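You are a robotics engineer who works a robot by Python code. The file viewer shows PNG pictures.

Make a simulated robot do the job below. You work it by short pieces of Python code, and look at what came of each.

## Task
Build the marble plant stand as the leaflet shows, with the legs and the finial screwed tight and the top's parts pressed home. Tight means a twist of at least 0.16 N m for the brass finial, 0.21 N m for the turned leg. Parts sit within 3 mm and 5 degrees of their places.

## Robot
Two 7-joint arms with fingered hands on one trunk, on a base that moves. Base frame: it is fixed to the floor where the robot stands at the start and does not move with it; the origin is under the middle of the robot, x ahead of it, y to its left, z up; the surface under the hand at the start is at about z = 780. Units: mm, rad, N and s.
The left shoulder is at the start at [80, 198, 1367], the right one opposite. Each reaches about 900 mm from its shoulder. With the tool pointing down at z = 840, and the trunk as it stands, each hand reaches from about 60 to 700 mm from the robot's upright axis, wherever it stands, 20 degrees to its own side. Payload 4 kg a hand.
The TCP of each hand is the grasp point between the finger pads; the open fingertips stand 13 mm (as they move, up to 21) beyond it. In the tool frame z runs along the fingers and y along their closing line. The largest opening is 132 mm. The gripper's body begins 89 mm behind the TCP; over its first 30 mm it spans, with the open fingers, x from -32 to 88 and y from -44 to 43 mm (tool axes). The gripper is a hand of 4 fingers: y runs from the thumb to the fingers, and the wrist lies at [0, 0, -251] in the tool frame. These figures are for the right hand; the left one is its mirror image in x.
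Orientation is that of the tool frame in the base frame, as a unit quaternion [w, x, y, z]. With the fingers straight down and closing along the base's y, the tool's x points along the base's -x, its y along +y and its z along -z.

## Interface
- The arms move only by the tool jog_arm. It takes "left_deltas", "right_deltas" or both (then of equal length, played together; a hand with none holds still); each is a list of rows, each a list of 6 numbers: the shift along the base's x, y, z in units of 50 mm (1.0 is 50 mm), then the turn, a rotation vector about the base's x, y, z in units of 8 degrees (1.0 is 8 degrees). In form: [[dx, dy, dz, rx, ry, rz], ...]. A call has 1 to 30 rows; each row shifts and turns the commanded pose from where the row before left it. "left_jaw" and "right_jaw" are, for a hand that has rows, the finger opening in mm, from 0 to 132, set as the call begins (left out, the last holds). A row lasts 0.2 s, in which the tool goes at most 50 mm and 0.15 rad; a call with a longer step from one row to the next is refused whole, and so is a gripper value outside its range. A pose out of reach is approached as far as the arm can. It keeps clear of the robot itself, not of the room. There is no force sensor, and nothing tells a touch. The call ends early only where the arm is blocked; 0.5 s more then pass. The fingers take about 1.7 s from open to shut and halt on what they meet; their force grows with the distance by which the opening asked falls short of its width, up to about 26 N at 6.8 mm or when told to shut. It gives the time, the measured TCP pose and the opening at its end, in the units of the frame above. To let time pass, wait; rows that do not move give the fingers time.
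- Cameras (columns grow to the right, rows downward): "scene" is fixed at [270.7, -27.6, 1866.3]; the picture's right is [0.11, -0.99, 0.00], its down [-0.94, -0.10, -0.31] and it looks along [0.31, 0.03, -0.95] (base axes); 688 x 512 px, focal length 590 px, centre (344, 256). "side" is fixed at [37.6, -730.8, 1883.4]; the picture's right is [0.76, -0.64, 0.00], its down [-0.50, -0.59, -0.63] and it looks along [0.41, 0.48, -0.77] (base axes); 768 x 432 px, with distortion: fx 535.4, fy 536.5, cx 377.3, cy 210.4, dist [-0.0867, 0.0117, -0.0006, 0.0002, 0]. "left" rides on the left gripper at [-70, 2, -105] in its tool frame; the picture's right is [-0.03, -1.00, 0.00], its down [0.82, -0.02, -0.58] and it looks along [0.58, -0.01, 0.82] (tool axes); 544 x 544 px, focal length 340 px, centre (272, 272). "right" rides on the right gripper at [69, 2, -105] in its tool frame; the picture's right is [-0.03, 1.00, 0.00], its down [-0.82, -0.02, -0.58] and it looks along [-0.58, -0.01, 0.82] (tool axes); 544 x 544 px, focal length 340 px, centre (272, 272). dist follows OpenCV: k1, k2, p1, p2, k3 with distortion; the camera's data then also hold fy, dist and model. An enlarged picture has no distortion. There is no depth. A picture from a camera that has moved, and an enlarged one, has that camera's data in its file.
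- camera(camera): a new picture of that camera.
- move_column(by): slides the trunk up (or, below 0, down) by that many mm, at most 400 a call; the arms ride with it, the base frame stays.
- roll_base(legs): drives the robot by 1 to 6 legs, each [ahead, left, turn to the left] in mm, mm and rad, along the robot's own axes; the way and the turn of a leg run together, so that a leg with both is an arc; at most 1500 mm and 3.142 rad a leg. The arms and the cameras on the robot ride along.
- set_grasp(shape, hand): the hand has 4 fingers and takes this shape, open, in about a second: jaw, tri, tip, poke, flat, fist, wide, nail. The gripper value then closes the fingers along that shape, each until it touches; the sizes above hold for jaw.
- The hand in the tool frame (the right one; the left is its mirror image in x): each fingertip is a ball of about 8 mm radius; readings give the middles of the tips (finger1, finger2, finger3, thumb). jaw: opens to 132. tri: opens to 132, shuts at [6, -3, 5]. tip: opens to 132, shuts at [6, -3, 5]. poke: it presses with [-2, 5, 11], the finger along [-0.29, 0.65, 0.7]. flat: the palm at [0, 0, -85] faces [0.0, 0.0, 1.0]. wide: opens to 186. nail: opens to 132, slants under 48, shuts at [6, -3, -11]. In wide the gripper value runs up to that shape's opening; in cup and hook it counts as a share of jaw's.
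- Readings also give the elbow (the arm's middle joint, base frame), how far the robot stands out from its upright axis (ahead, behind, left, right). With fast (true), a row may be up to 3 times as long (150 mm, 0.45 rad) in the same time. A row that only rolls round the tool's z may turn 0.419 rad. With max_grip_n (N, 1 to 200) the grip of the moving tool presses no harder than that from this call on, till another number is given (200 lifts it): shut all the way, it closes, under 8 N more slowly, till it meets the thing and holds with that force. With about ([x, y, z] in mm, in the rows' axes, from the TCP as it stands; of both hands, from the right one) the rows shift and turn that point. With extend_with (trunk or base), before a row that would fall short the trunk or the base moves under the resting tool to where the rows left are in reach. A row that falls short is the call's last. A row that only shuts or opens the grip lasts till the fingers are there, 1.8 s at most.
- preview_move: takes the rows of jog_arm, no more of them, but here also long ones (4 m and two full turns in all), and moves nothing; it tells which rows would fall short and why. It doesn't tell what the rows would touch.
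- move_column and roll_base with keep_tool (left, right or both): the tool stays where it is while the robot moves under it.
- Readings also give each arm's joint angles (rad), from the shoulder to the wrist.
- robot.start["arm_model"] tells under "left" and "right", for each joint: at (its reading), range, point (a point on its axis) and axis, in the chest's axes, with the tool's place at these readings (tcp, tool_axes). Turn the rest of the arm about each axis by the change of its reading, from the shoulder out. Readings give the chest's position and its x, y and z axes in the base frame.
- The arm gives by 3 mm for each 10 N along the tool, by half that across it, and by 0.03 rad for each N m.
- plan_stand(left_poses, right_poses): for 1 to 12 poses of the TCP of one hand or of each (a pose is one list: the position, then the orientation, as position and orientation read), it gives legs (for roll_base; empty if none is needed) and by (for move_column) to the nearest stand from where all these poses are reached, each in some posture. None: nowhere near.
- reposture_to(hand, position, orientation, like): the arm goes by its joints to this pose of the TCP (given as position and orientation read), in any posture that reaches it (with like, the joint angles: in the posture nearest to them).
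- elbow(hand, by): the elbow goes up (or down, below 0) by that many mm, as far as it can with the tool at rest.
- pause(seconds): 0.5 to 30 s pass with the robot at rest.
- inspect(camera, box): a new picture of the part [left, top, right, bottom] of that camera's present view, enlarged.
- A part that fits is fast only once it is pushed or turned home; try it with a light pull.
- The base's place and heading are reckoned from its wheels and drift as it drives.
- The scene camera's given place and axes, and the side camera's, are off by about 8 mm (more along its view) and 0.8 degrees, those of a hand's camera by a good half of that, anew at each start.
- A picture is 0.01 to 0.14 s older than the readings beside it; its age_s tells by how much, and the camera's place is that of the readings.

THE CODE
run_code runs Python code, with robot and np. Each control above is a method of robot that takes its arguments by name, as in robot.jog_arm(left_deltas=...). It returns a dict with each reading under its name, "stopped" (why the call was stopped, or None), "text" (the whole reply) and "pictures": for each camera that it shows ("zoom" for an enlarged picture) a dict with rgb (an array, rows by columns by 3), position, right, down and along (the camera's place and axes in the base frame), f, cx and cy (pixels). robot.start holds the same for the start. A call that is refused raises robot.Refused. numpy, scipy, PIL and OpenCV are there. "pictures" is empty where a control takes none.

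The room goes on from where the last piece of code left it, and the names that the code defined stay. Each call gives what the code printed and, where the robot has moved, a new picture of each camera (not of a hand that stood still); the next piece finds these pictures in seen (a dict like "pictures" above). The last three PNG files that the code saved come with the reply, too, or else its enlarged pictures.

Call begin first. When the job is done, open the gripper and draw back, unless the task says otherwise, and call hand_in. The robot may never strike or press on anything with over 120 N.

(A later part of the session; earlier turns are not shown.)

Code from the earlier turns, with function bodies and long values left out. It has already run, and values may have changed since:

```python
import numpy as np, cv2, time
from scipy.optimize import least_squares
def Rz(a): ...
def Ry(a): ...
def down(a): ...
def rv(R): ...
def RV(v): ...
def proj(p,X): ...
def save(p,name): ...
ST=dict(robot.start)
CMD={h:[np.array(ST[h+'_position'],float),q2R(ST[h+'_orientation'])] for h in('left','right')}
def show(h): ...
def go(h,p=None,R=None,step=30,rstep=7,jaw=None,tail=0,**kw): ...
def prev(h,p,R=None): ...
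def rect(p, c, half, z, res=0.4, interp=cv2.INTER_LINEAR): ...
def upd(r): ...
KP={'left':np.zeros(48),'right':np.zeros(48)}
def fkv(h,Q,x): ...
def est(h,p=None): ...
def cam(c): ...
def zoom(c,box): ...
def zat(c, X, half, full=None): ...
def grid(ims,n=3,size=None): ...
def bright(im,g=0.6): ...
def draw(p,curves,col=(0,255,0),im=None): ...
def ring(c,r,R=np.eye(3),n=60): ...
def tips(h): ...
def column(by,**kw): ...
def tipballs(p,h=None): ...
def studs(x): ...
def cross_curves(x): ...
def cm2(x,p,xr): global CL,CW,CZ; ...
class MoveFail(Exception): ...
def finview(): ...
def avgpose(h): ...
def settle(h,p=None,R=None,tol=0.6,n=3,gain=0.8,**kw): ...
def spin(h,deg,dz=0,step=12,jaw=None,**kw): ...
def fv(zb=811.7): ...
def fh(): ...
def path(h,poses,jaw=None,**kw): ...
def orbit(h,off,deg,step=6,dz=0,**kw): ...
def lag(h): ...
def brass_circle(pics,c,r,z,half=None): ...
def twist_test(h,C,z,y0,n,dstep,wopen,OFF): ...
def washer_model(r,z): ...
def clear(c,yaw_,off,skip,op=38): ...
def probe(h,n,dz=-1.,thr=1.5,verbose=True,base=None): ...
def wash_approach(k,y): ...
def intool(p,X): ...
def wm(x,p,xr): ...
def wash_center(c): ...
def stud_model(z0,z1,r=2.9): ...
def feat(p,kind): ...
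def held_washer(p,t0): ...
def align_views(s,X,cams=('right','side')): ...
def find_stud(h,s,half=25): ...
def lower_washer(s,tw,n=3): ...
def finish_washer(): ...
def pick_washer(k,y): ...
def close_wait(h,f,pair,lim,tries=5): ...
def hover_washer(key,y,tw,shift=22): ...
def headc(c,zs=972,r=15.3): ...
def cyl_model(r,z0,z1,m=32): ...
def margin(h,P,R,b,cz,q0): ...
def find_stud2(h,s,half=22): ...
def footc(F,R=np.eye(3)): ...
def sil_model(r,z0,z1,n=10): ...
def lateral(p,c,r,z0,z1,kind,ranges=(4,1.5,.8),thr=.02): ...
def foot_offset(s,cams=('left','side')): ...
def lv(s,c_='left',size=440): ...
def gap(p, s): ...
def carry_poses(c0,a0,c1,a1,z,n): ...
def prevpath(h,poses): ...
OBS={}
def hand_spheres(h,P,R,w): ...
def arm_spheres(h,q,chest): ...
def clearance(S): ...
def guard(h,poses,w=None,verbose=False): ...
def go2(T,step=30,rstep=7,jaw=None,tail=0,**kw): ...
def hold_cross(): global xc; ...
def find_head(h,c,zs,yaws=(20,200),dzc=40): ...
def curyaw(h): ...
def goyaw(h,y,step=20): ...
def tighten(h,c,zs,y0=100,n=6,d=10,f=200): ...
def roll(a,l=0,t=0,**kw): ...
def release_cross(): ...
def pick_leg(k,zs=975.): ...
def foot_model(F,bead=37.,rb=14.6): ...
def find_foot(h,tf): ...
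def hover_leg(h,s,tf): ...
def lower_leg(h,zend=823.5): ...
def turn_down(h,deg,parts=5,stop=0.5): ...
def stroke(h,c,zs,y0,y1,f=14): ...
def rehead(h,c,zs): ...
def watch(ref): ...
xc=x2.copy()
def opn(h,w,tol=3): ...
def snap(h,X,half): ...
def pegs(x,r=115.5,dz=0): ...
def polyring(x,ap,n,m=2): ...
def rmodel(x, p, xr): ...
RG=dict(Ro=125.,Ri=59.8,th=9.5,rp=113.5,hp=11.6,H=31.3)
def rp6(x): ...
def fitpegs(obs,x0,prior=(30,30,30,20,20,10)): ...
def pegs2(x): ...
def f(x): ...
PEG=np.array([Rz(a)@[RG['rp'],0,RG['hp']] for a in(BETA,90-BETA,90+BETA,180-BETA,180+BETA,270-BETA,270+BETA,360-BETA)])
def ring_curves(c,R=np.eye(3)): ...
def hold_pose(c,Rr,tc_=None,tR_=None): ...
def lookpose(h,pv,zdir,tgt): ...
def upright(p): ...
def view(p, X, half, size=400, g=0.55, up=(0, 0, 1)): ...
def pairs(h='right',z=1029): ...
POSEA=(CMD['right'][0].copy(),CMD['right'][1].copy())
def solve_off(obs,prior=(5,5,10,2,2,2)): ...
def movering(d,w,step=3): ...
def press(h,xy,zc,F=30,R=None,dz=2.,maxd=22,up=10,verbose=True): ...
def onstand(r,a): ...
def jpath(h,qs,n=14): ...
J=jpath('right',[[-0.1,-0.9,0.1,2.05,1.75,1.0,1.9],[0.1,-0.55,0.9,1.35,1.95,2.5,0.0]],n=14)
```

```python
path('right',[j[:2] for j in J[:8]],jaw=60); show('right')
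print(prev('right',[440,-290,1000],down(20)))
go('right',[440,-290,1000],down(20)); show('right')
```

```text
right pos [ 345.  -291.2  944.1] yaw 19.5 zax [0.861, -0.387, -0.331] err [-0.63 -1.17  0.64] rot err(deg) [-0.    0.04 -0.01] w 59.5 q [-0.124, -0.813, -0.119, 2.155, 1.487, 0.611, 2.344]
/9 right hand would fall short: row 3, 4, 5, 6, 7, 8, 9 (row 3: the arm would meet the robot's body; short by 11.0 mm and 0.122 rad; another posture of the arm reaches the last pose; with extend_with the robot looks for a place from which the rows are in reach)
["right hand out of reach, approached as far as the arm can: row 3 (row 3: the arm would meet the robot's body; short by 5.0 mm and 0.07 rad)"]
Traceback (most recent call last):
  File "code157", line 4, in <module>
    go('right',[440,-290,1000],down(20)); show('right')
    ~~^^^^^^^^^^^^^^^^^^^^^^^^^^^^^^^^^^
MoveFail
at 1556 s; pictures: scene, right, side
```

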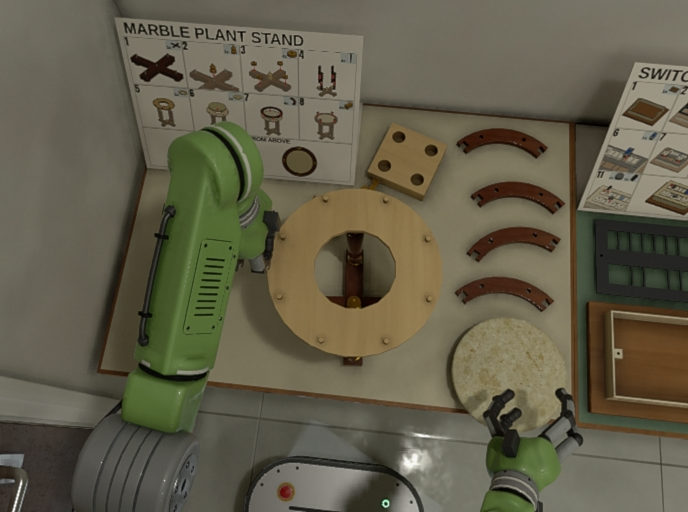

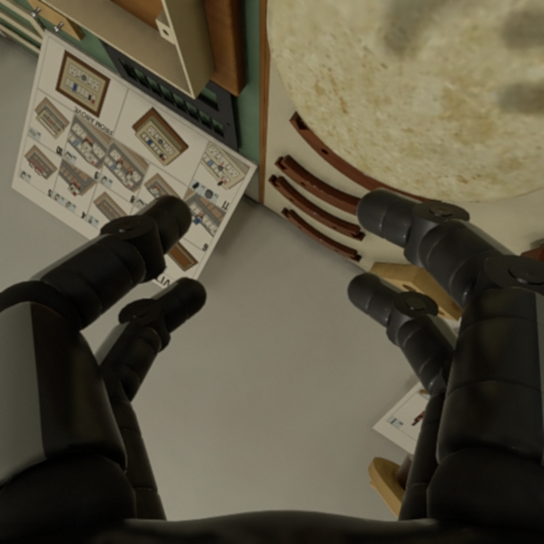

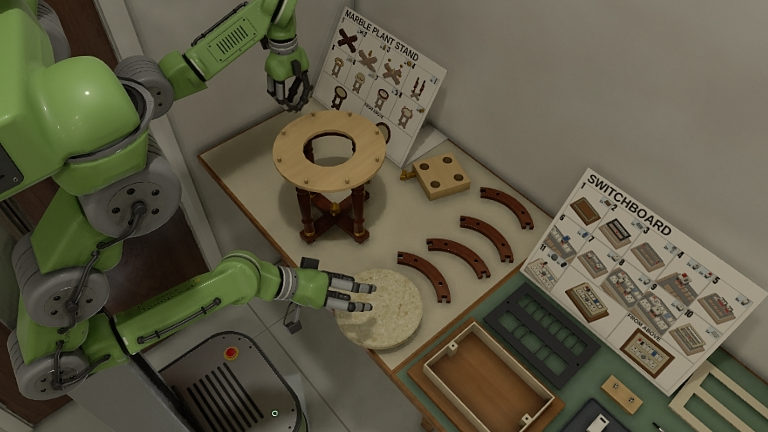

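```python
def ok(h,p,R=None): return 'every row is in reach' in prev(h,p,R)
def sgo(h,p,R=None,**kw):
    t=prev(h,p,R)
    if 'every row is in reach' not in t: print('PREVIEW',h,t[:260]); raise MoveFail()
    go(h,p,R,**kw)
show('right')
R_=CMD['right'][1]
for p_,Rr_ in(([480,-300,960],R_),([520,-300,970],R_),([520,-280,970],Ry(-35)@down(20)),([500,-280,930],Ry(-35)@down(20)),([500,-280,940],down(20))): print(p_,prev('right',p_,Rr_)[:150])
```

```text
right pos [ 365.6 -290.4  958.3] yaw 19.9 zax [0.748, -0.335, -0.572] err [-0.71 -0.6   0.17] rot err(deg) [-0.03  0.03  0.03] w 59.5 q [0.093, -0.862, 0.112, 2.269, 2.466, 0.745, 1.21]
[480, -300, 960] /3 every row is in reach
[520, -300, 970] /4 every row is in reach
[520, -280, 970] /4 right hand would fall short: row 1, 2, 3, 4 (row 1: the arm would meet the robot's body; short by 39.0 mm and 0.122 rad; another posture of the arm
[500, -280, 930] /4 right hand would fall short: row 1, 2, 3, 4 (row 1: the arm would meet the robot's body; short by 34.0 mm and 0.122 rad; another posture of the arm
[500, -280, 940] /7 right hand would fall short: row 1, 2, 3, 4, 5, 6, 7 (row 1: the arm would meet the robot's body; short by 19.0 mm and 0.14 rad; another posture of
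at 1556 s; pictures: scene, side
```

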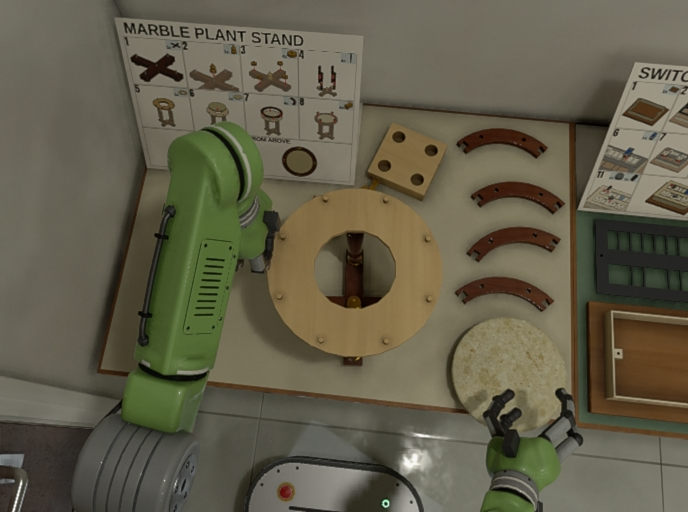

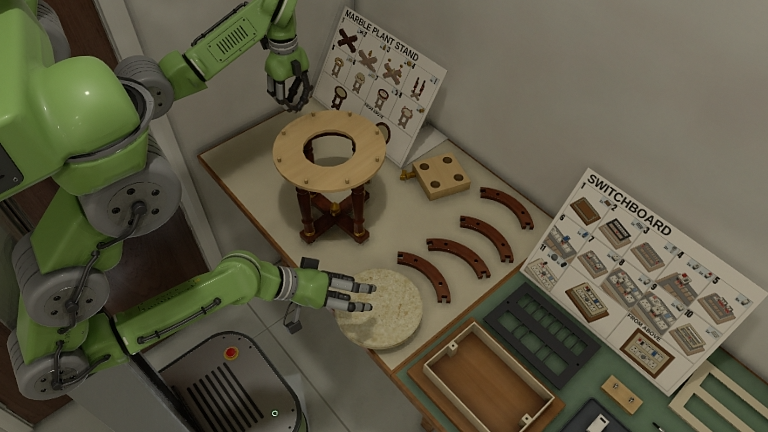

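```python
sgo('right',[540,-300,970]); show('right')
sgo('right',[520,-280,960],down(20)); show('right')
sgo('right',[520,-250,1075],down(20)); goyaw('right',90); show('right')
roll(34); column(ST['trunk travel left (down, up)'][1]-8,keep_tool='both')
sgo('left',[519,95,1085],down(90),jaw=132); sgo('right',[519,-230,1085],down(90),jaw=132); sgo('right',[519,-99,1085],down(90)); show('left'); show('right'); print(ST['chest position'])
```

```text
right pos [ 541.4 -302.3  968.5] yaw 19.8 zax [0.747, -0.34, -0.572] err [ 1.4 -2.3 -1.5] rot err(deg) [-0.2   0.06 -0.19] w 59.5 q [0.082, -0.37, 0.257, 1.902, 2.484, 1.042, 0.976]
right pos [ 520.  -280.1  958.8] yaw 20.0 zax [-0.001, 0.004, -1.0] err [ 0.  -0.1 -1.2] rot err(deg) [0.23 0.04 0.04] w 59.5 q [0.206, 0.028, 0.653, 1.267, 2.135, 2.534, 0.023]
right pos [ 519.7 -249.9 1072.8] yaw 90.2 zax [0.001, 0.007, -1.0] err [-0.3  0.1 -2.2] rot err(deg) [ 0.41 -0.08  0.16] w 59.5 q [0.138, -0.199, 1.393, 0.787, 2.073, 2.615, -1.197]
base [37.5, -1.4, 0.017] []
chest [44.9, -2.5, 1425.4] []
left pos [ 520.1   93.8 1085.3] yaw 89.8 zax [0.0, 0.003, -1.0] err [ 1.1 -1.2  0.3] rot err(deg) [ 0.16 -0.   -0.16] w 131.8 q [-0.269, -0.316, 1.588, 0.716, 2.044, 2.635, -0.846]
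right pos [ 517.4  -99.6 1087. ] yaw 90.3 zax [0.001, -0.004, -1.0] err [-1.6 -0.6  2. ] rot err(deg) [-0.24 -0.08  0.32] w 131.8 q [-0.23, -0.318, 1.503, 0.86, 1.901, 2.798, -0.997]
[43.0, -1.6, 1421.0]
at 1569 s; pictures: scene, right, left, side
```

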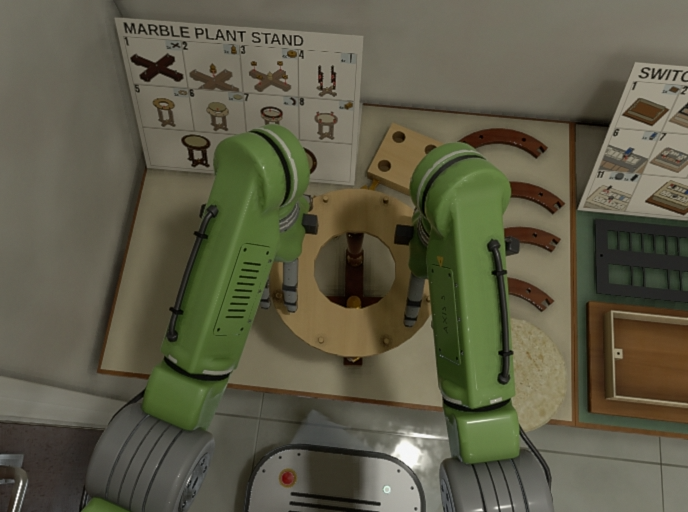

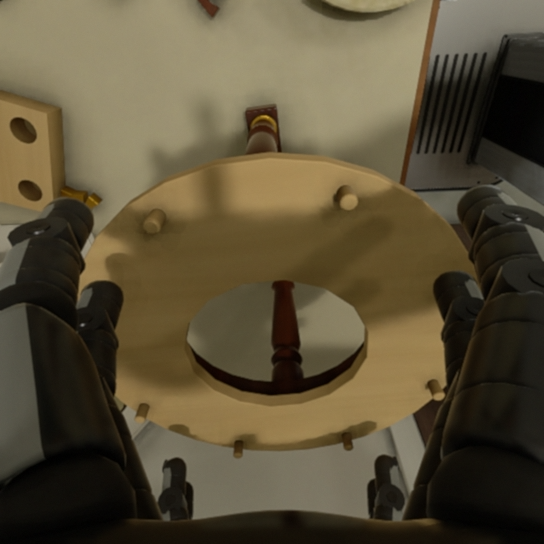

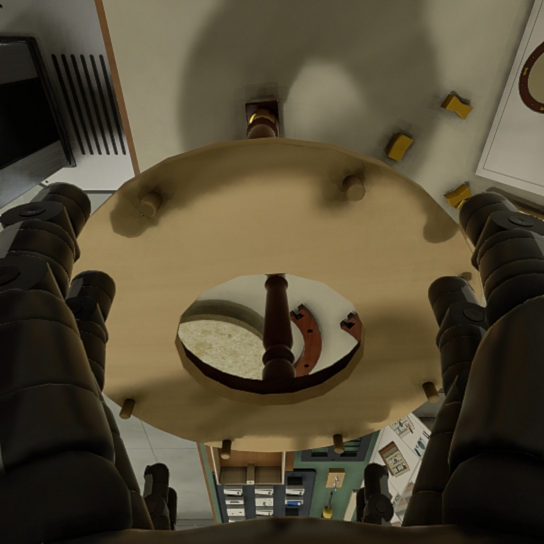

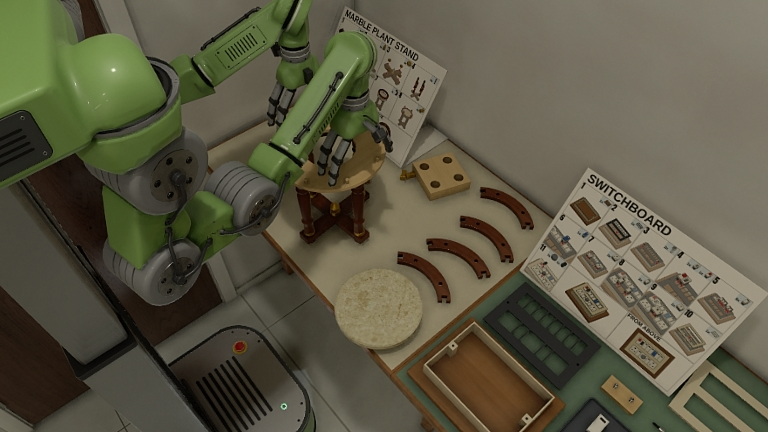

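```python
pl=zoom('left',[50,80,500,530]); pr=zoom('right',[50,80,500,530])
def rmodel2(x,p,xr):
    # x: cx,cy,yaw,ztop ; outer silhouette only
    X,N,T=polyring(x,RG['Ro'],32); Xr,Nr,_=polyring(xr,RG['Ro'],32); vis=((p['position']-Xr)*Nr).sum(1)>0
    X[:,2]=np.where(vis,x[3]-RG['th'],x[3]); return X,N,T
c6=np.array([*xc[:2],1042.]); R6=Rz(xc[2])
save(grid([draw(p_,ring_curves(c6,R6),im=bright(p_)) for p_ in(pl,pr)],2),'a.png')
ims=[]; PV=[]
for h in('left','right'):
    full=cam(h)
    for k in((1,2,5,6) if h=='left' else (5,6,1,2)):
        X=c6+R6@PEG[k]; v=view(zat(h,X,18,full),X+[0,0,-3],12,size=300); PV.append((h,k,v)); ims.append(draw(v,[ring(X,3.2)]))
save(grid(ims,4),'b.png')
```

```text
at 1569 s; pictures: a.png, b.png
```

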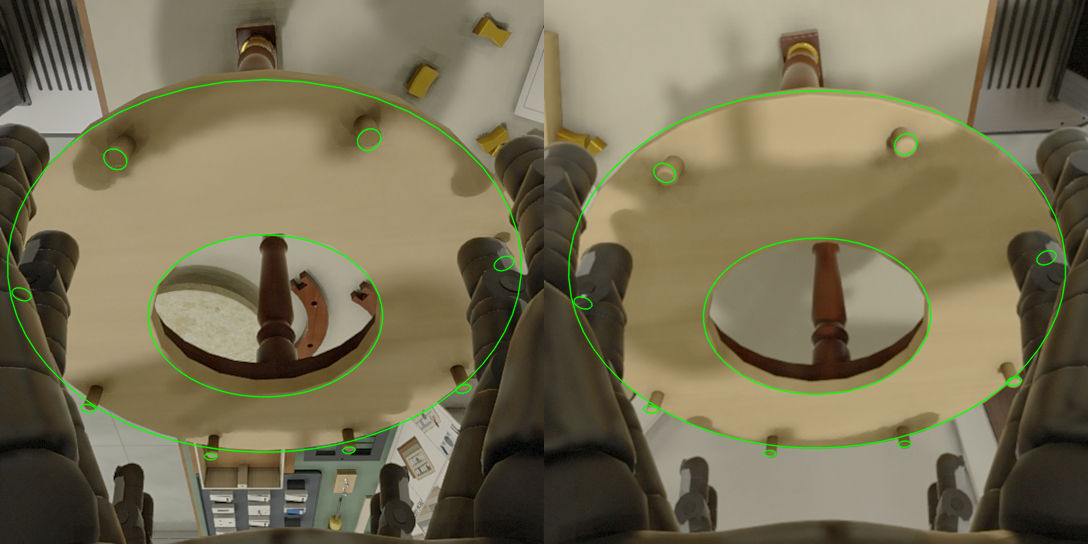

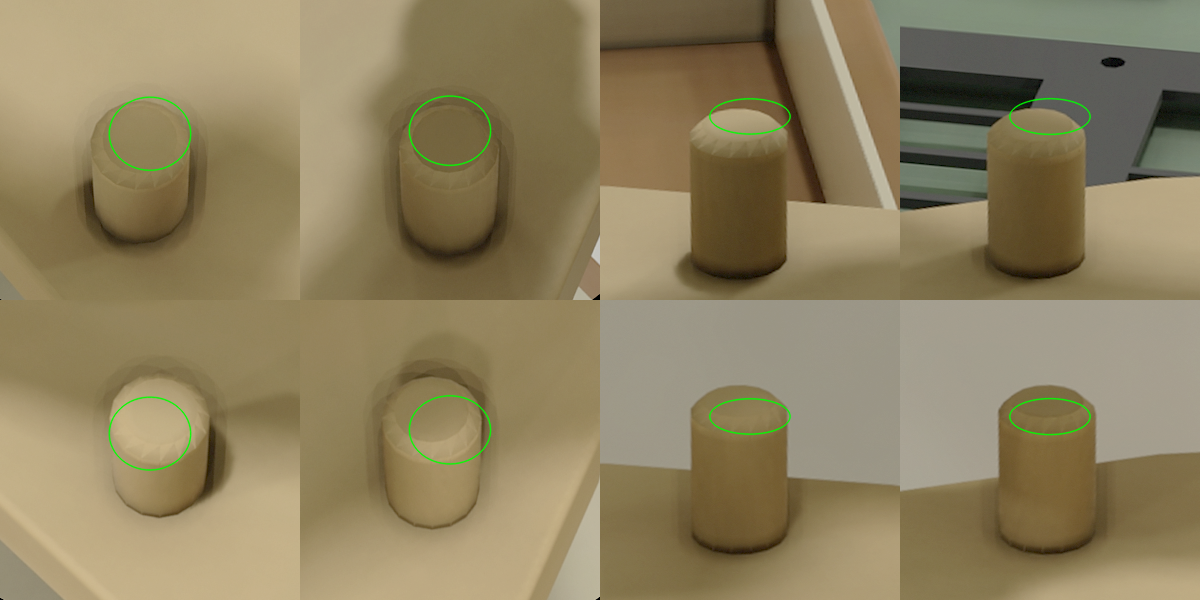

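```python
pk=[(141,133),(149,136),(139,121),(136,121),(160,115),(132,110),(139,98),(147,98)]
def pegpos(k,rp,be): 
    a=(be,90-be,90+be,180-be,180+be,270-be,270+be,360-be)[k]; return Rz(a)@[rp,0,0]
def f(x):
    r=[]
    for (h,k,v),u in zip(PV,pk):
        X=np.r_[x[:2],x[3]]+Rz(x[2])@pegpos(k,x[4],x[5])+(np.r_[x[6:9]] if h=='left' else 0); r.append((proj(v,X)[0]-u)/12.5)
    return np.r_[np.concatenate(r),x[6:9]*.15]
s_=least_squares(f,[519,-2,5.8,1053,113.7,23,0,0,0]); print(s_.x,s_.fun)
xs=np.array([s_.x[0]+s_.x[6]/2,s_.x[1]+s_.x[7]/2,s_.x[2]]); print(xs)
def pair(c,a,d=97.,z=None):
    e=Rz(a)@[0,1,0]; c=np.array(c,float); return {'left':(c+d*e,down(90+a)),'right':(c-d*e,down(90+a))}
go2(pair([xs[0],xs[1],1085],xs[2],101)); b0=np.array(ST['robot x, y, heading']); ch0=ST['chest position'][2]
roll(-125,-305); show('left'); show('right')
```

```text
[ 519.03   -1.13    5.91 1054.55  113.23   23.01    1.04    0.     -0.85] [ 0.06  0.22 -0.12  0.04 -0.06 -0.06  0.04 -0.1  -0.06 -0.24  0.16 -0.04  0.06  0.07 -0.03  0.1   0.16  0.   -0.13]
[519.55  -1.13   5.91]
base [-77.6, -309.3, 0.015] []
left pos [ 388.3 -204.8 1085.8] yaw 95.7 zax [-0.003, 0.003, -1.0] err [-0.28 -0.04  0.5 ] rot err(deg) [ 0.07 -0.02 -0.08] w 131.8 q [-0.264, -0.372, 1.613, 0.759, 2.016, 2.669, -0.775]
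right pos [ 408.3 -406.1 1086.3] yaw 96.0 zax [-0.003, -0.003, -1.0] err [-0.23  0.73  0.93] rot err(deg) [-0.    0.18 -0.03] w 131.8 q [-0.216, -0.272, 1.482, 0.827, 1.939, 2.759, -1.075]
at 1572 s; pictures: scene, right, left, side
```

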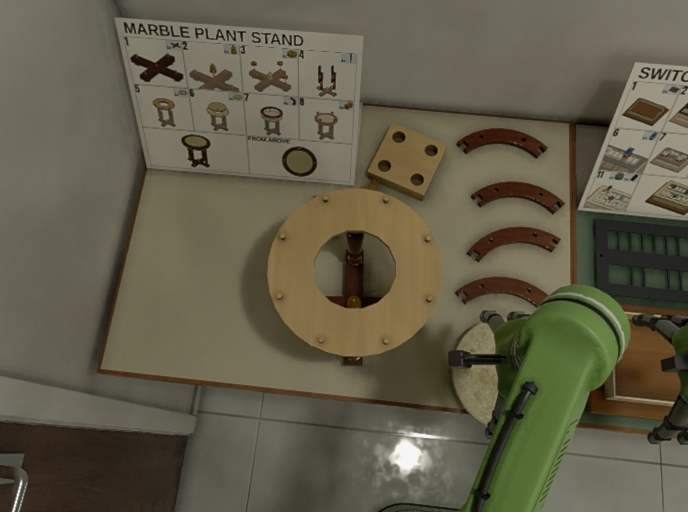

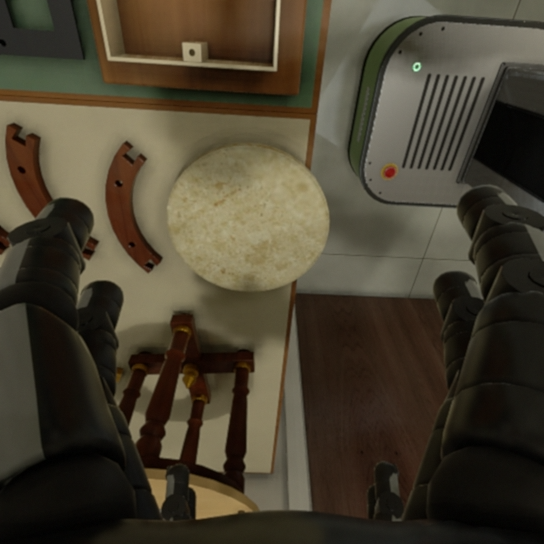

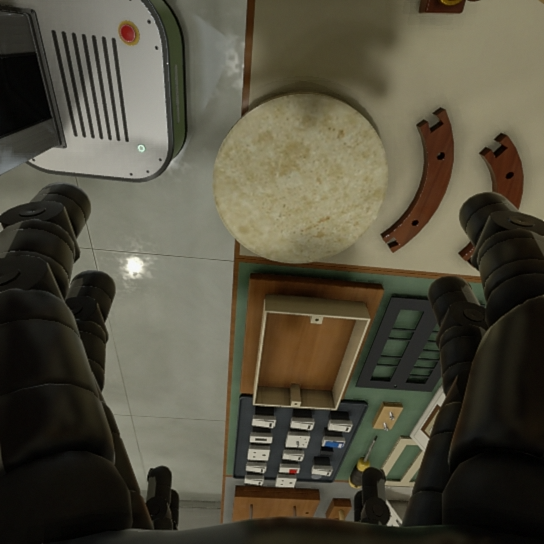

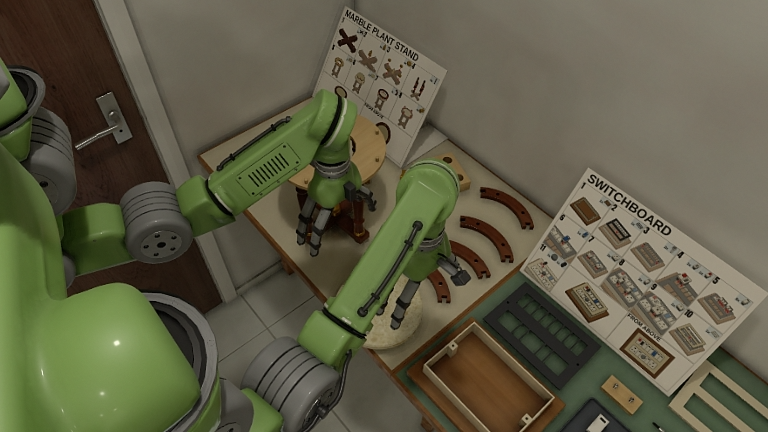

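```python
OBS['stand']=(xs[0],xs[1],126,1000,1055)
def allS(h): return np.vstack([hand_spheres(h,*est(h),ST[h+'_width']),arm_spheres(h,ST[h+'_joint angles'],np.array(ST['chest position']))])
print([min(clearance(allS(h)+[0,0,-d,0]) for d in range(0,210,10)) for h in('left','right')])
column(-200); show('left'); show('right')
def mmodel(x,p,xr,m=72):
    # cx,cy,ztop,R,(thick)
    a=np.linspace(0,2*np.pi,m,endpoint=False); N=np.c_[np.cos(a),np.sin(a),0*a]; Tn=np.c_[-np.sin(a),np.cos(a),0*a]
    vis=((p['position']-np.r_[xr[:2],0]-xr[3]*N)*N).sum(1)>0
    X=np.r_[x[:2],x[2]]+x[3]*N; X[vis,2]-=x[4]; return X,N,Tn
pl=zat('left',[425,-286,820],135); pr=zat('right',[425,-286,820],135)
save(grid([draw(p_,[ring([425,-286,823.6],96)],im=bright(p_)) for p_ in(pl,pr)],2),'a.png')
```

```text
[(39.1, 'stand', 20), (48.8, 'marble', 0)]
chest [-79.0, -308.9, 1224.9] []
left pos [ 386.1 -207.5  887.4] yaw 95.7 zax [-0.003, 0.003, -1.0] err [-0.61  0.28  0.11] rot err(deg) [-0.01  0.04 -0.04] w 131.8 q [-0.265, -0.367, 1.587, 0.784, 2.009, 2.677, -0.782]
right pos [ 406.3 -410.4  885.9] yaw 96.0 zax [0.003, 0.0, -1.0] err [-0.32  0.32  0.05] rot err(deg) [ 0.06 -0.03 -0.01] w 131.8 q [-0.215, -0.267, 1.457, 0.848, 1.93, 2.768, -1.084]
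at 1574 s; pictures: scene, right, left, side, a.png
```

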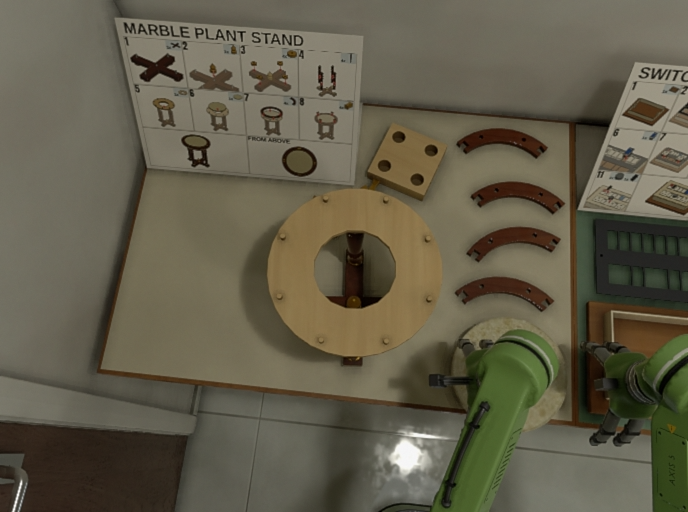

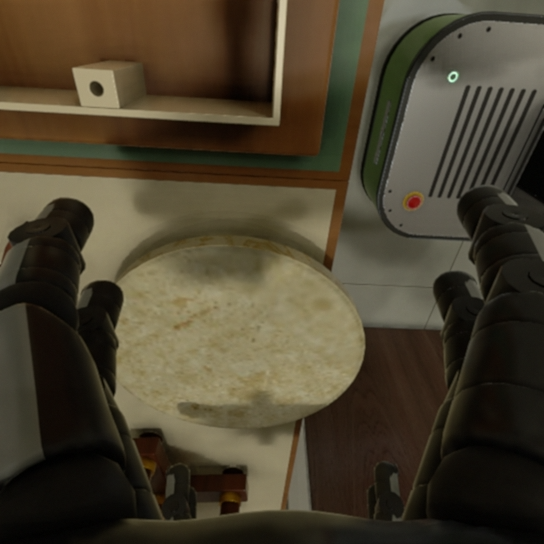

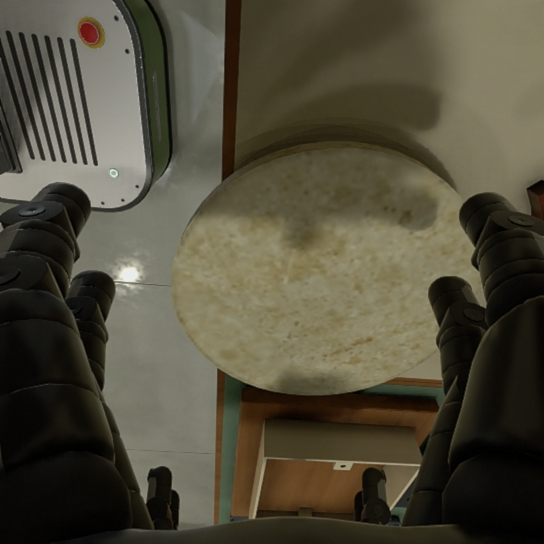

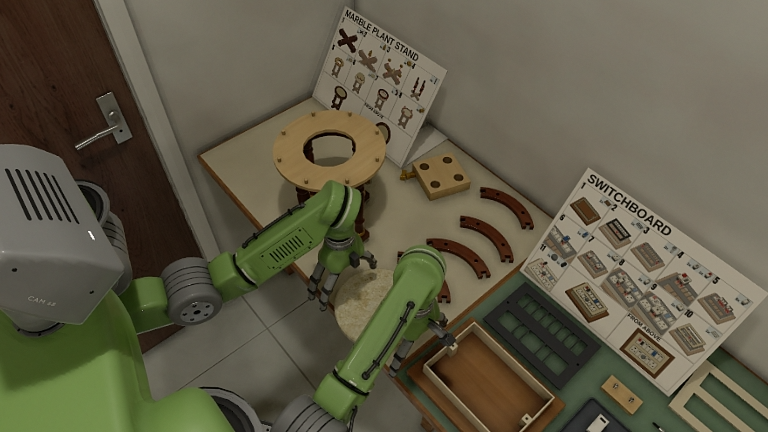

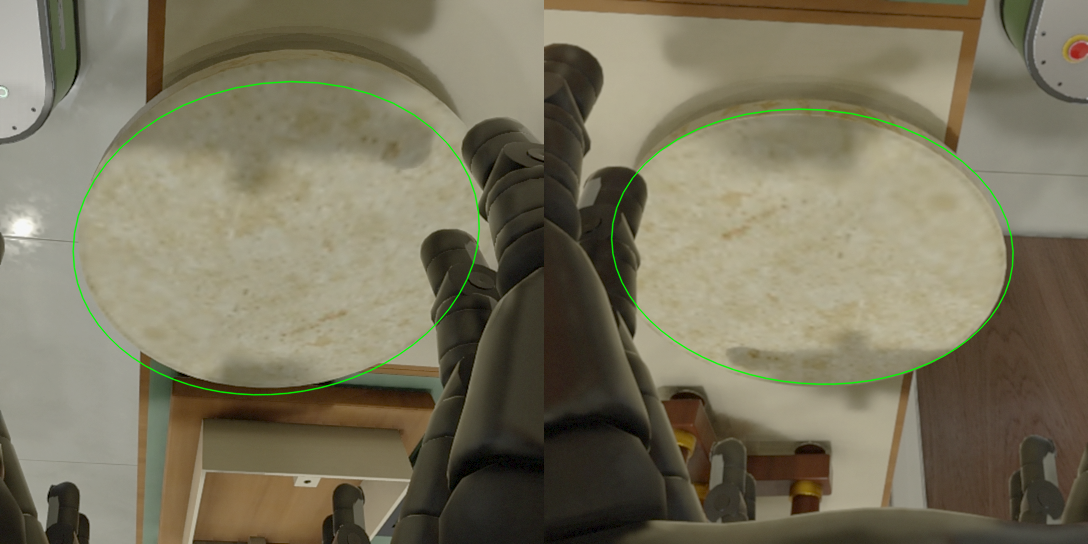

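```python
roll(34,28); show('left'); show('right')
cm=np.array([429,-279,823.6])
pl=zoom('left',[70,110,470,510]); pr=zoom('right',[70,110,470,510])
ims=[]
for p_ in(pl,pr):
    im,X,Y=rect(p_,cm[:2],110,cm[2],res=0.3); im=bright(im); n=im.shape[0]
    cv2.circle(im,(n//2,n//2),int(96/.3),(0,255,0),1); ims.append(im)
save(grid(ims,2),'a.png')
```

```text
GUARD roll left (11.6, 'stand', 20)
Traceback (most recent call last):
  File "code163", line 2, in <module>
    roll(34,28); show('left'); show('right')
    ~~~~^^^^^^^
MoveFail
at 1574 s; pictures: none, as the robot has not moved
```

```python
column(-28); roll(34,28); show('left'); show('right')
cm=np.array([429,-279,823.6])
pl=zoom('left',[70,110,470,510]); pr=zoom('right',[70,110,470,510])
def topview(ps,c_,half,z,r=None,res=.3):
    ims=[]
    for p_ in ps:
        im,X,Y=rect(p_,c_[:2],half,z,res=res); im=bright(im); n=im.shape[0]
        if r: cv2.circle(im,(int(n*8-8),int(n*8-8)),int(r/res*16),(0,255,0),1,cv2.LINE_AA,4)
        ims.append(im)
    return ims
save(grid(topview((pl,pr),cm,110,cm[2],96),2),'a.png')
```

```text
chest [-79.3, -309.8, 1197.6] []
base [-45.4, -280.1, 0.012] []
left pos [ 421.1 -178.   857.4] yaw 95.7 zax [-0.003, 0.003, -1.0] err [-0.06  0.25  0.18] rot err(deg) [ 0.05 -0.12 -0.05] w 131.8 q [-0.264, -0.368, 1.585, 0.785, 2.009, 2.679, -0.784]
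right pos [ 442.2 -380.2  857. ] yaw 96.0 zax [0.001, -0.001, -1.0] err [0.43 0.41 0.68] rot err(deg) [-0.   -0.05  0.01] w 131.8 q [-0.216, -0.267, 1.452, 0.852, 1.934, 2.765, -1.079]
at 1577 s; pictures: scene, right, left, side, a.png
```

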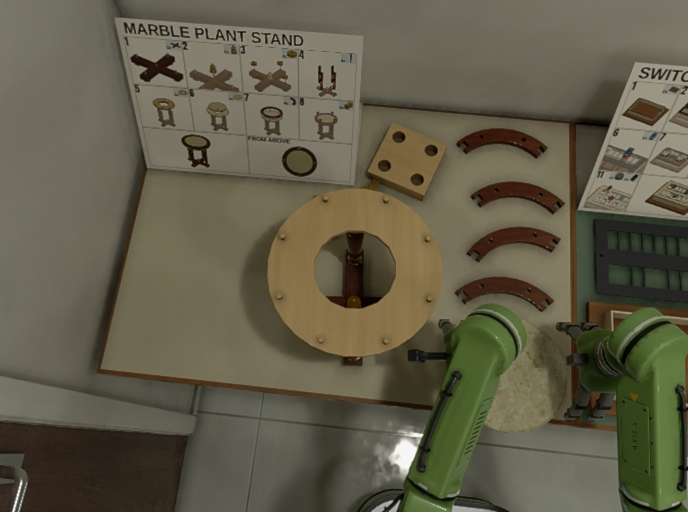

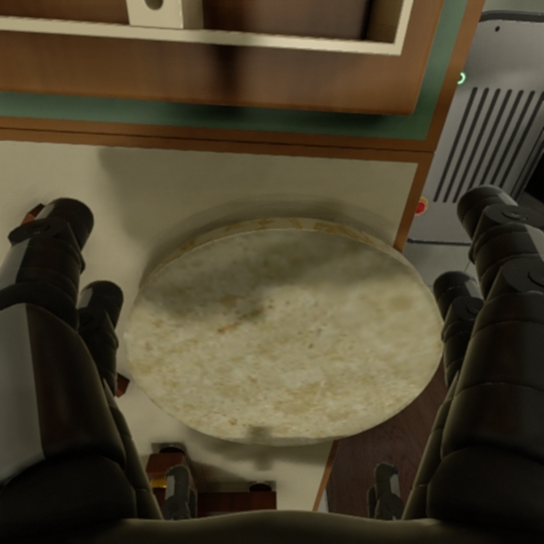

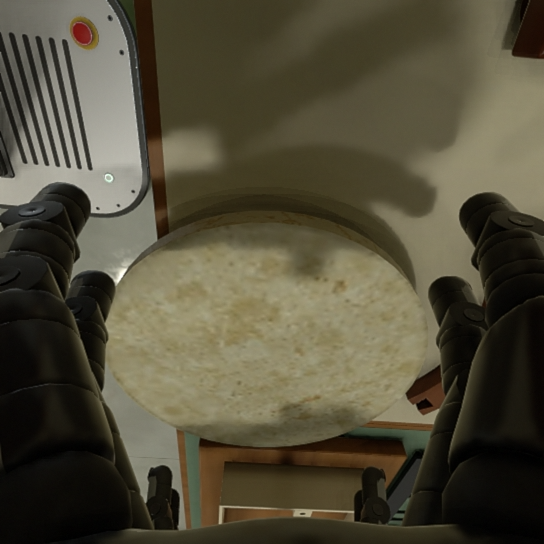

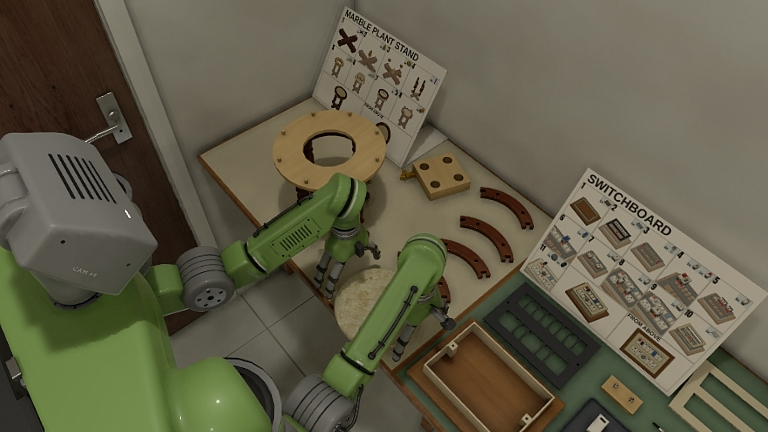

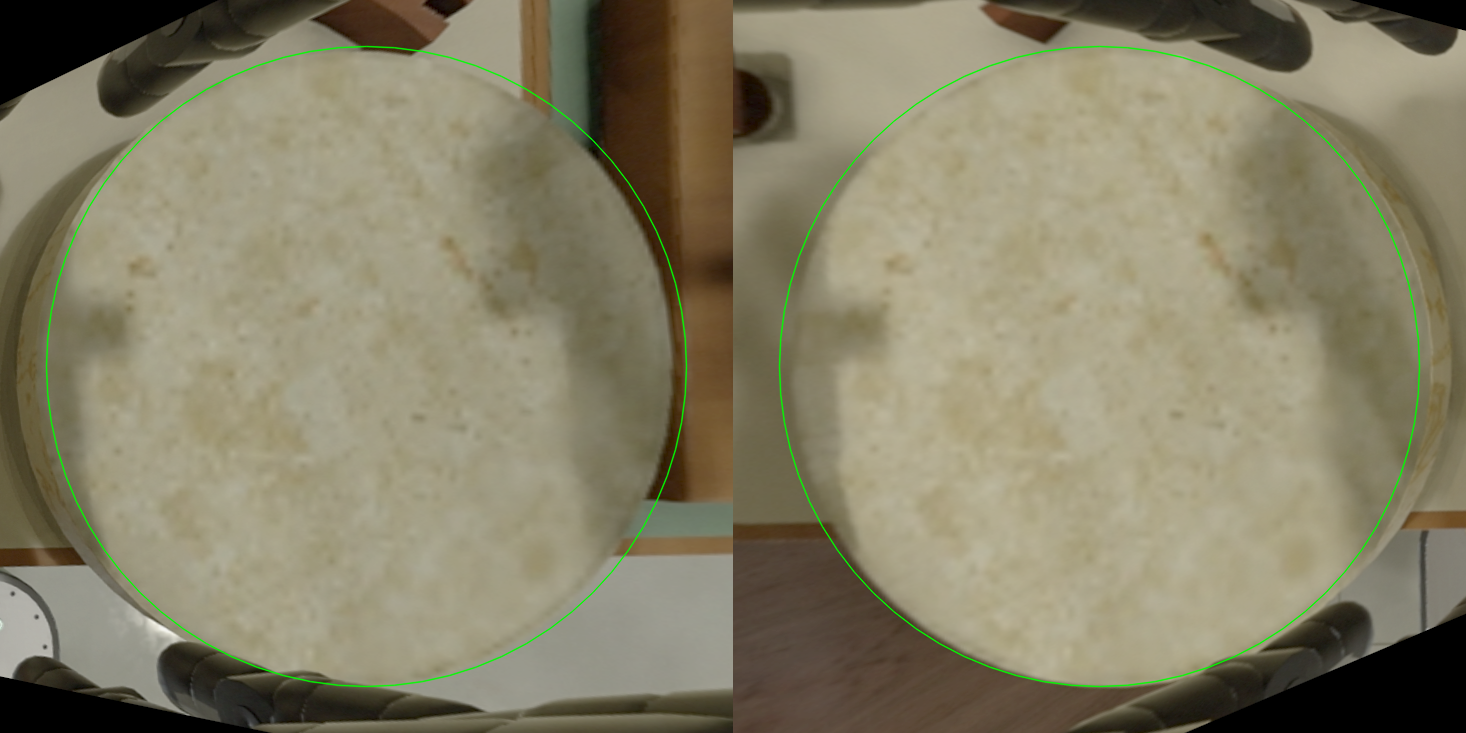

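```python
def texshift(pl,pr,c_,z,half=55):
    G=[]
    for p_ in(pl,pr):
        im=rect(p_,c_[:2],half,z,res=.25)[0].astype(np.float32); g=np.log(im[...,0]+3)-np.log(im[...,2]+3); G.append(cv2.GaussianBlur(g,(0,0),3)-cv2.GaussianBlur(g,(0,0),20))
    m=50; r=cv2.matchTemplate(G[1],G[0][m:-m,m:-m],cv2.TM_CCOEFF_NORMED); _,mx,_,loc=cv2.minMaxLoc(r); return -(np.array(loc[::-1])-m)*.25,round(mx,2)
for z in(823.6,821.5,820.5,819.5): print(z,texshift(pl,pr,cm,z))
ims=topview((pl,pr),cm,110,820.5,96); save(grid(ims,2),'a.png')
e=Rz(xs[2])@[0,1,0]
vs=[view(zat(h,cm+s*96*e-[0,0,10],25),cm+s*96*e-[0,0,10],16,size=500) for h,s in(('left',1),('right',-1))]
save(grid([draw(v,[ring([*cm[:2],820.5],96,n=200),ring([*cm[:2],806.5],96,n=200)]) for v in vs],2),'b.png')
```

```text
823.6 (array([ 1. , -7.5]), 0.98)
821.5 (array([ 0.5 , -2.25]), 0.98)
820.5 (array([0.25, 0.25]), 0.98)
819.5 (array([-0.25,  2.5 ]), 0.98)
at 1577 s; pictures: a.png, b.png
```

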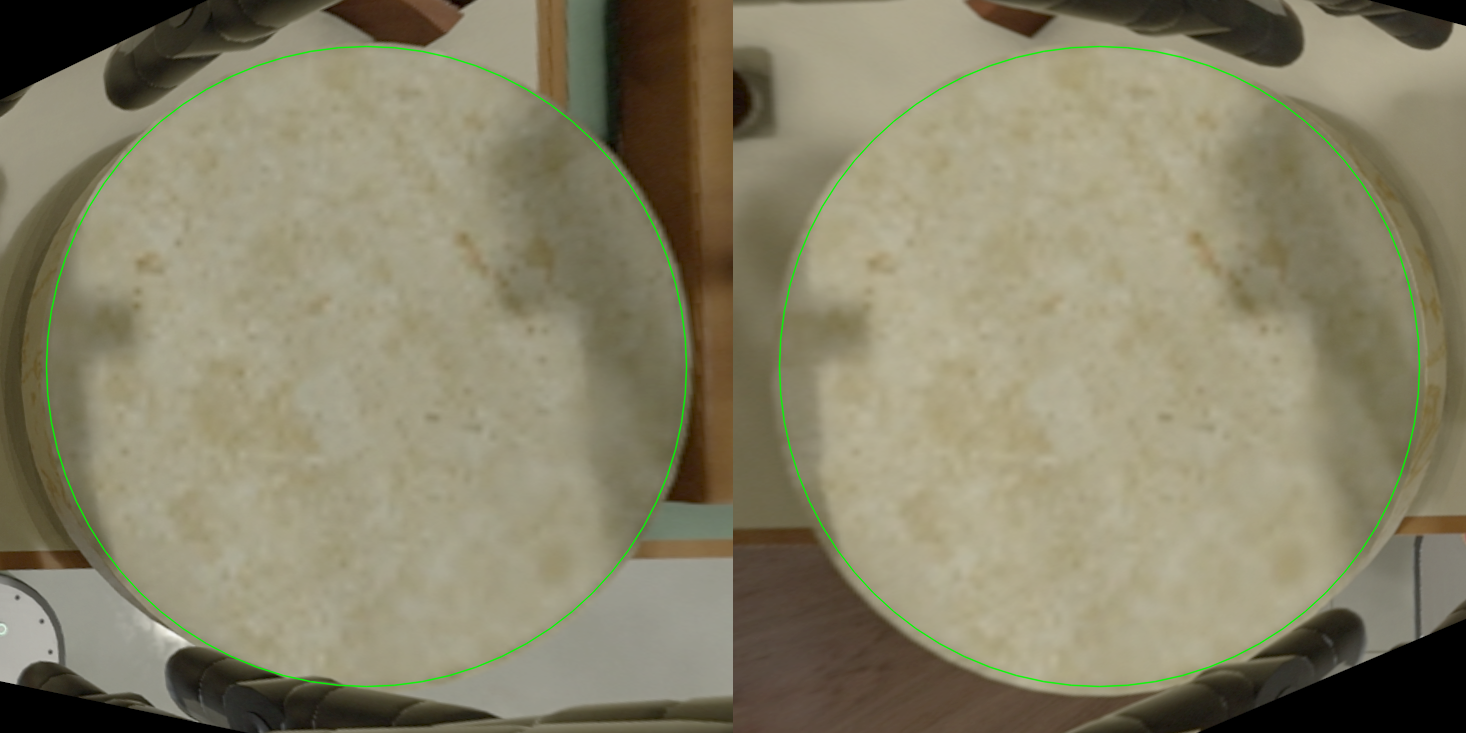

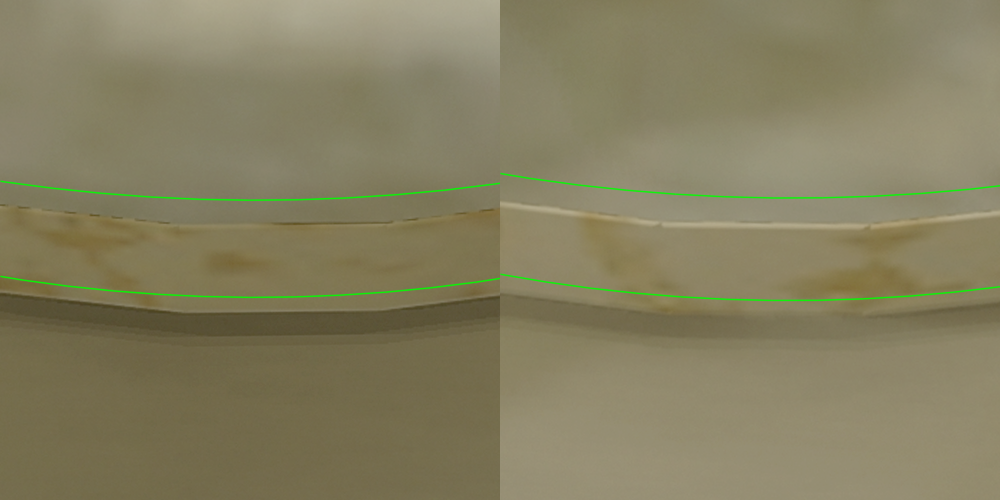

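```python
cm=np.array([428.4,-279,820.6]); RM=97.8; TM=12.6
OBS.pop('marble')
def settle2(T,n=3,tol=.6,gain=.8,**kw):
    go2(T,**kw)
    for i in range(n):
        E={}
        for h,(p_,R_) in T.items():
            P,Rm=avgpose(h); E[h]=(P-p_,rv(R_@Rm.T))
        if max(np.linalg.norm(e[0]) for e in E.values())<tol and max(np.linalg.norm(e[1]) for e in E.values())<.005: break
        if max(np.linalg.norm(e[0]) for e in E.values())>8: print(E); raise MoveFail()
        for h,(p_,R_) in T.items(): CMD[h]=[p_+gain*E[h][0],RV(-gain*E[h][1])@R_]
        go2(T)
    return {h:E[h][0] for h in E}
print(settle2(pair([*cm[:2],857],xs[2],101)))
column(-24); print(settle2(pair([*cm[:2],833],xs[2],101),n=2))
print(settle2(pair([*cm[:2],818.7],xs[2],100.5),step=5)); print(ST['chest position'])
pl=cam('left'); pr=cam('right')
save(grid([draw(p_,[ring(cm,RM)]+tipballs(p_),im=bright(p_)) for p_ in(pl,pr)],2),'a.png')
```

```text
{'left': array([-0.09, -0.41, -0.73]), 'right': array([-0.72, -0.17, -0.19])}
chest [-46.8, -280.2, 1173.1] []
{'left': array([ 0.31,  0.84, -0.27]), 'right': array([0.36, 0.33, 0.11])}
{'left': array([0.1 , 0.46, 0.3 ]), 'right': array([ 0.25, -0.19,  0.43])}
[-45.3, -279.5, 1175.0]
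at 1583 s; pictures: scene, right, left, side, a.png
```

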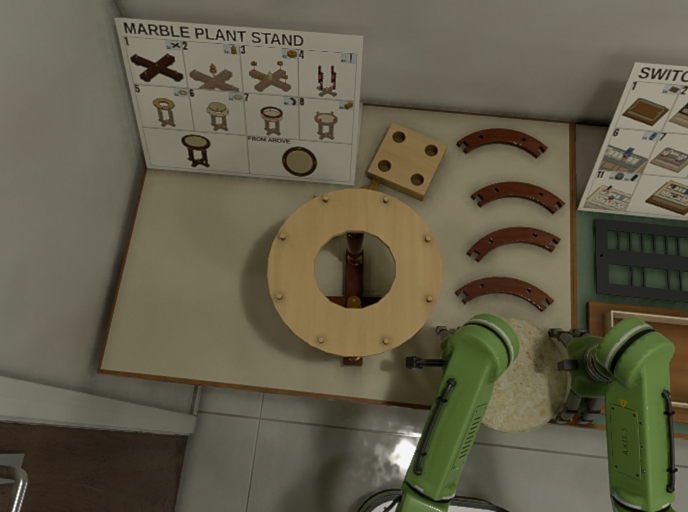

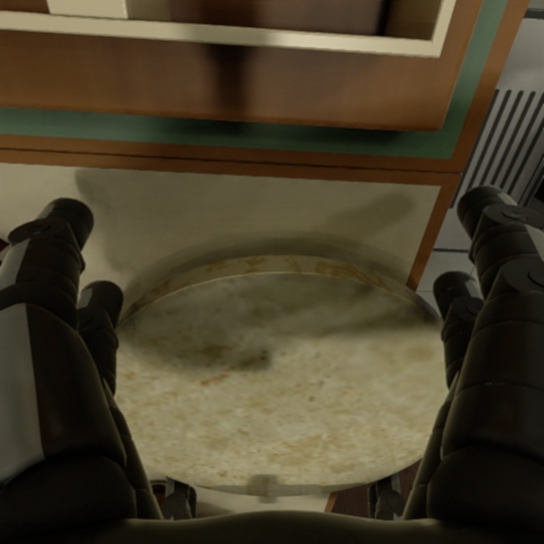

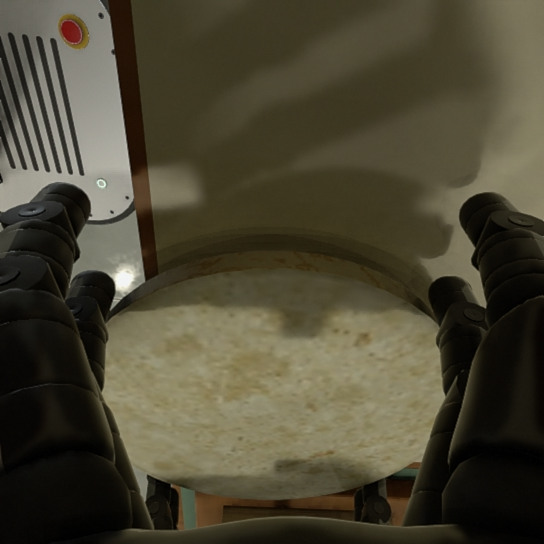

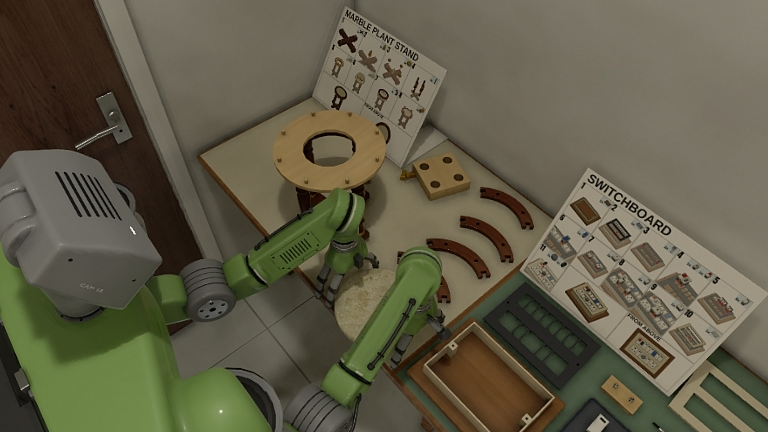

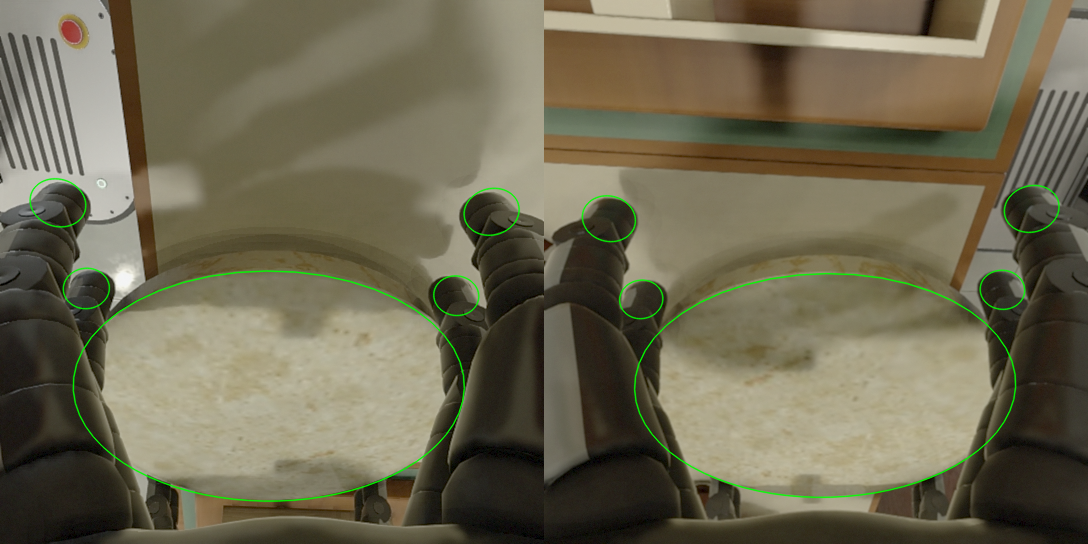

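```python
def grip2(w,n=3,**kw): return upd(robot.jog_arm(left_deltas=[[0.]*6]*n,right_deltas=[[0.]*6]*n,left_jaw=float(w),right_jaw=float(w),**kw))
def st2():
    for h in('left','right'): print(h,ST[h+'_width'],tips(h).ravel(),lag(h))
def mz(c_):
    pl=zoom('left',[120,250,420,510]); pr=zoom('right',[120,250,420,510]); z=c_[2]
    for i in range(2):
        s,mx=texshift(pl,pr,c_,z,half=42); z+=s[1]/2.9
    return z,mx,pl,pr
grip2(116,max_grip_n=200); st2()
grip2(102); st2()
go2(pair([*cm[:2],818.7],xs[2],99),step=1); st2()
z0=mz(cm); print(z0[:2])
go2(pair([*cm[:2],824.7],xs[2],99),step=1.5); st2()
z1=mz(cm+[0,0,5]); print(z1[:2])
upd(robot.pause(seconds=8)); z2=mz(cm+[0,0,5]); print(z2[:2]); st2()
save(grid([bright(z0[2]),bright(z1[2]),bright(z2[2])],3),'a.png')
```

```text
left 117.2 [-17.   66.    5.8  18.6  66.9   5.2  18.  -67.1   4.9 -18.  -65.8   5.4] [ 0.42  0.58  0.92 -0.15  0.2   0.01]
right 116.4 [ 18.5  66.3   4.8 -18.4  65.9   5.8 -18.7 -67.1   4.9  18.8 -66.2   4.9] [ 0.25 -0.04  0.51  0.02 -0.02  0.04]
left 103.6 [-17.9  59.2   5.1  18.1  60.6   5.4  18.5 -61.3   4.9 -17.6 -59.    4.8] [ 0.06  2.62 -0.02  0.14  0.26  0.14]
right 104.7 [ 18.3  58.5   4.4 -17.9  62.5   4.9 -18.6 -62.6   4.6  19.2 -59.8   4.6] [ 0.47 -1.69  1.12 -0.23  0.04 -0.14]
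left 103.1 [-17.9  59.2   5.1  18.1  60.6   5.4  18.5 -61.3   4.9 -17.6 -59.    4.8] [-0.34  3.84 -0.51  0.21  0.25  0.19]
right 104.5 [ 18.3  58.5   4.4 -17.9  62.5   4.9 -18.4 -62.5   5.7  19.2 -59.8   4.6] [ 1.05 -2.95  0.8  -0.34 -0.04 -0.11]
(np.float64(820.2551724137932), 0.98)
left 103.2 [-17.9  59.2   5.1  17.8  59.4   5.3  17.8 -59.3   5.  -17.6 -59.    4.8] [-0.15  3.63 -3.93  0.54  0.36  0.14]
right 103.3 [ 18.3  58.5   4.4 -17.7  61.    4.9 -17.7 -60.9   4.5  19.2 -59.8   4.6] [ 0.66 -4.35 -2.61 -0.63  0.02 -0.17]
(np.float64(821.6344827586207), 0.99)
(np.float64(820.5137931034484), 0.95)
left 101.8 [-17.9  59.2   5.1  17.8  59.4   5.3  17.4 -59.    5.  -17.6 -59.    4.8] [-0.59  5.43 -4.19  0.75  0.46  0.35]
right 100.7 [ 18.3  58.5   4.4 -18.4  57.6   5.3 -18.3 -57.2   4.8  19.2 -59.8   4.6] [ 1.   -5.49 -2.02 -0.78 -0.07 -0.33]
at 1599 s; pictures: scene, right, left, side, a.png
```

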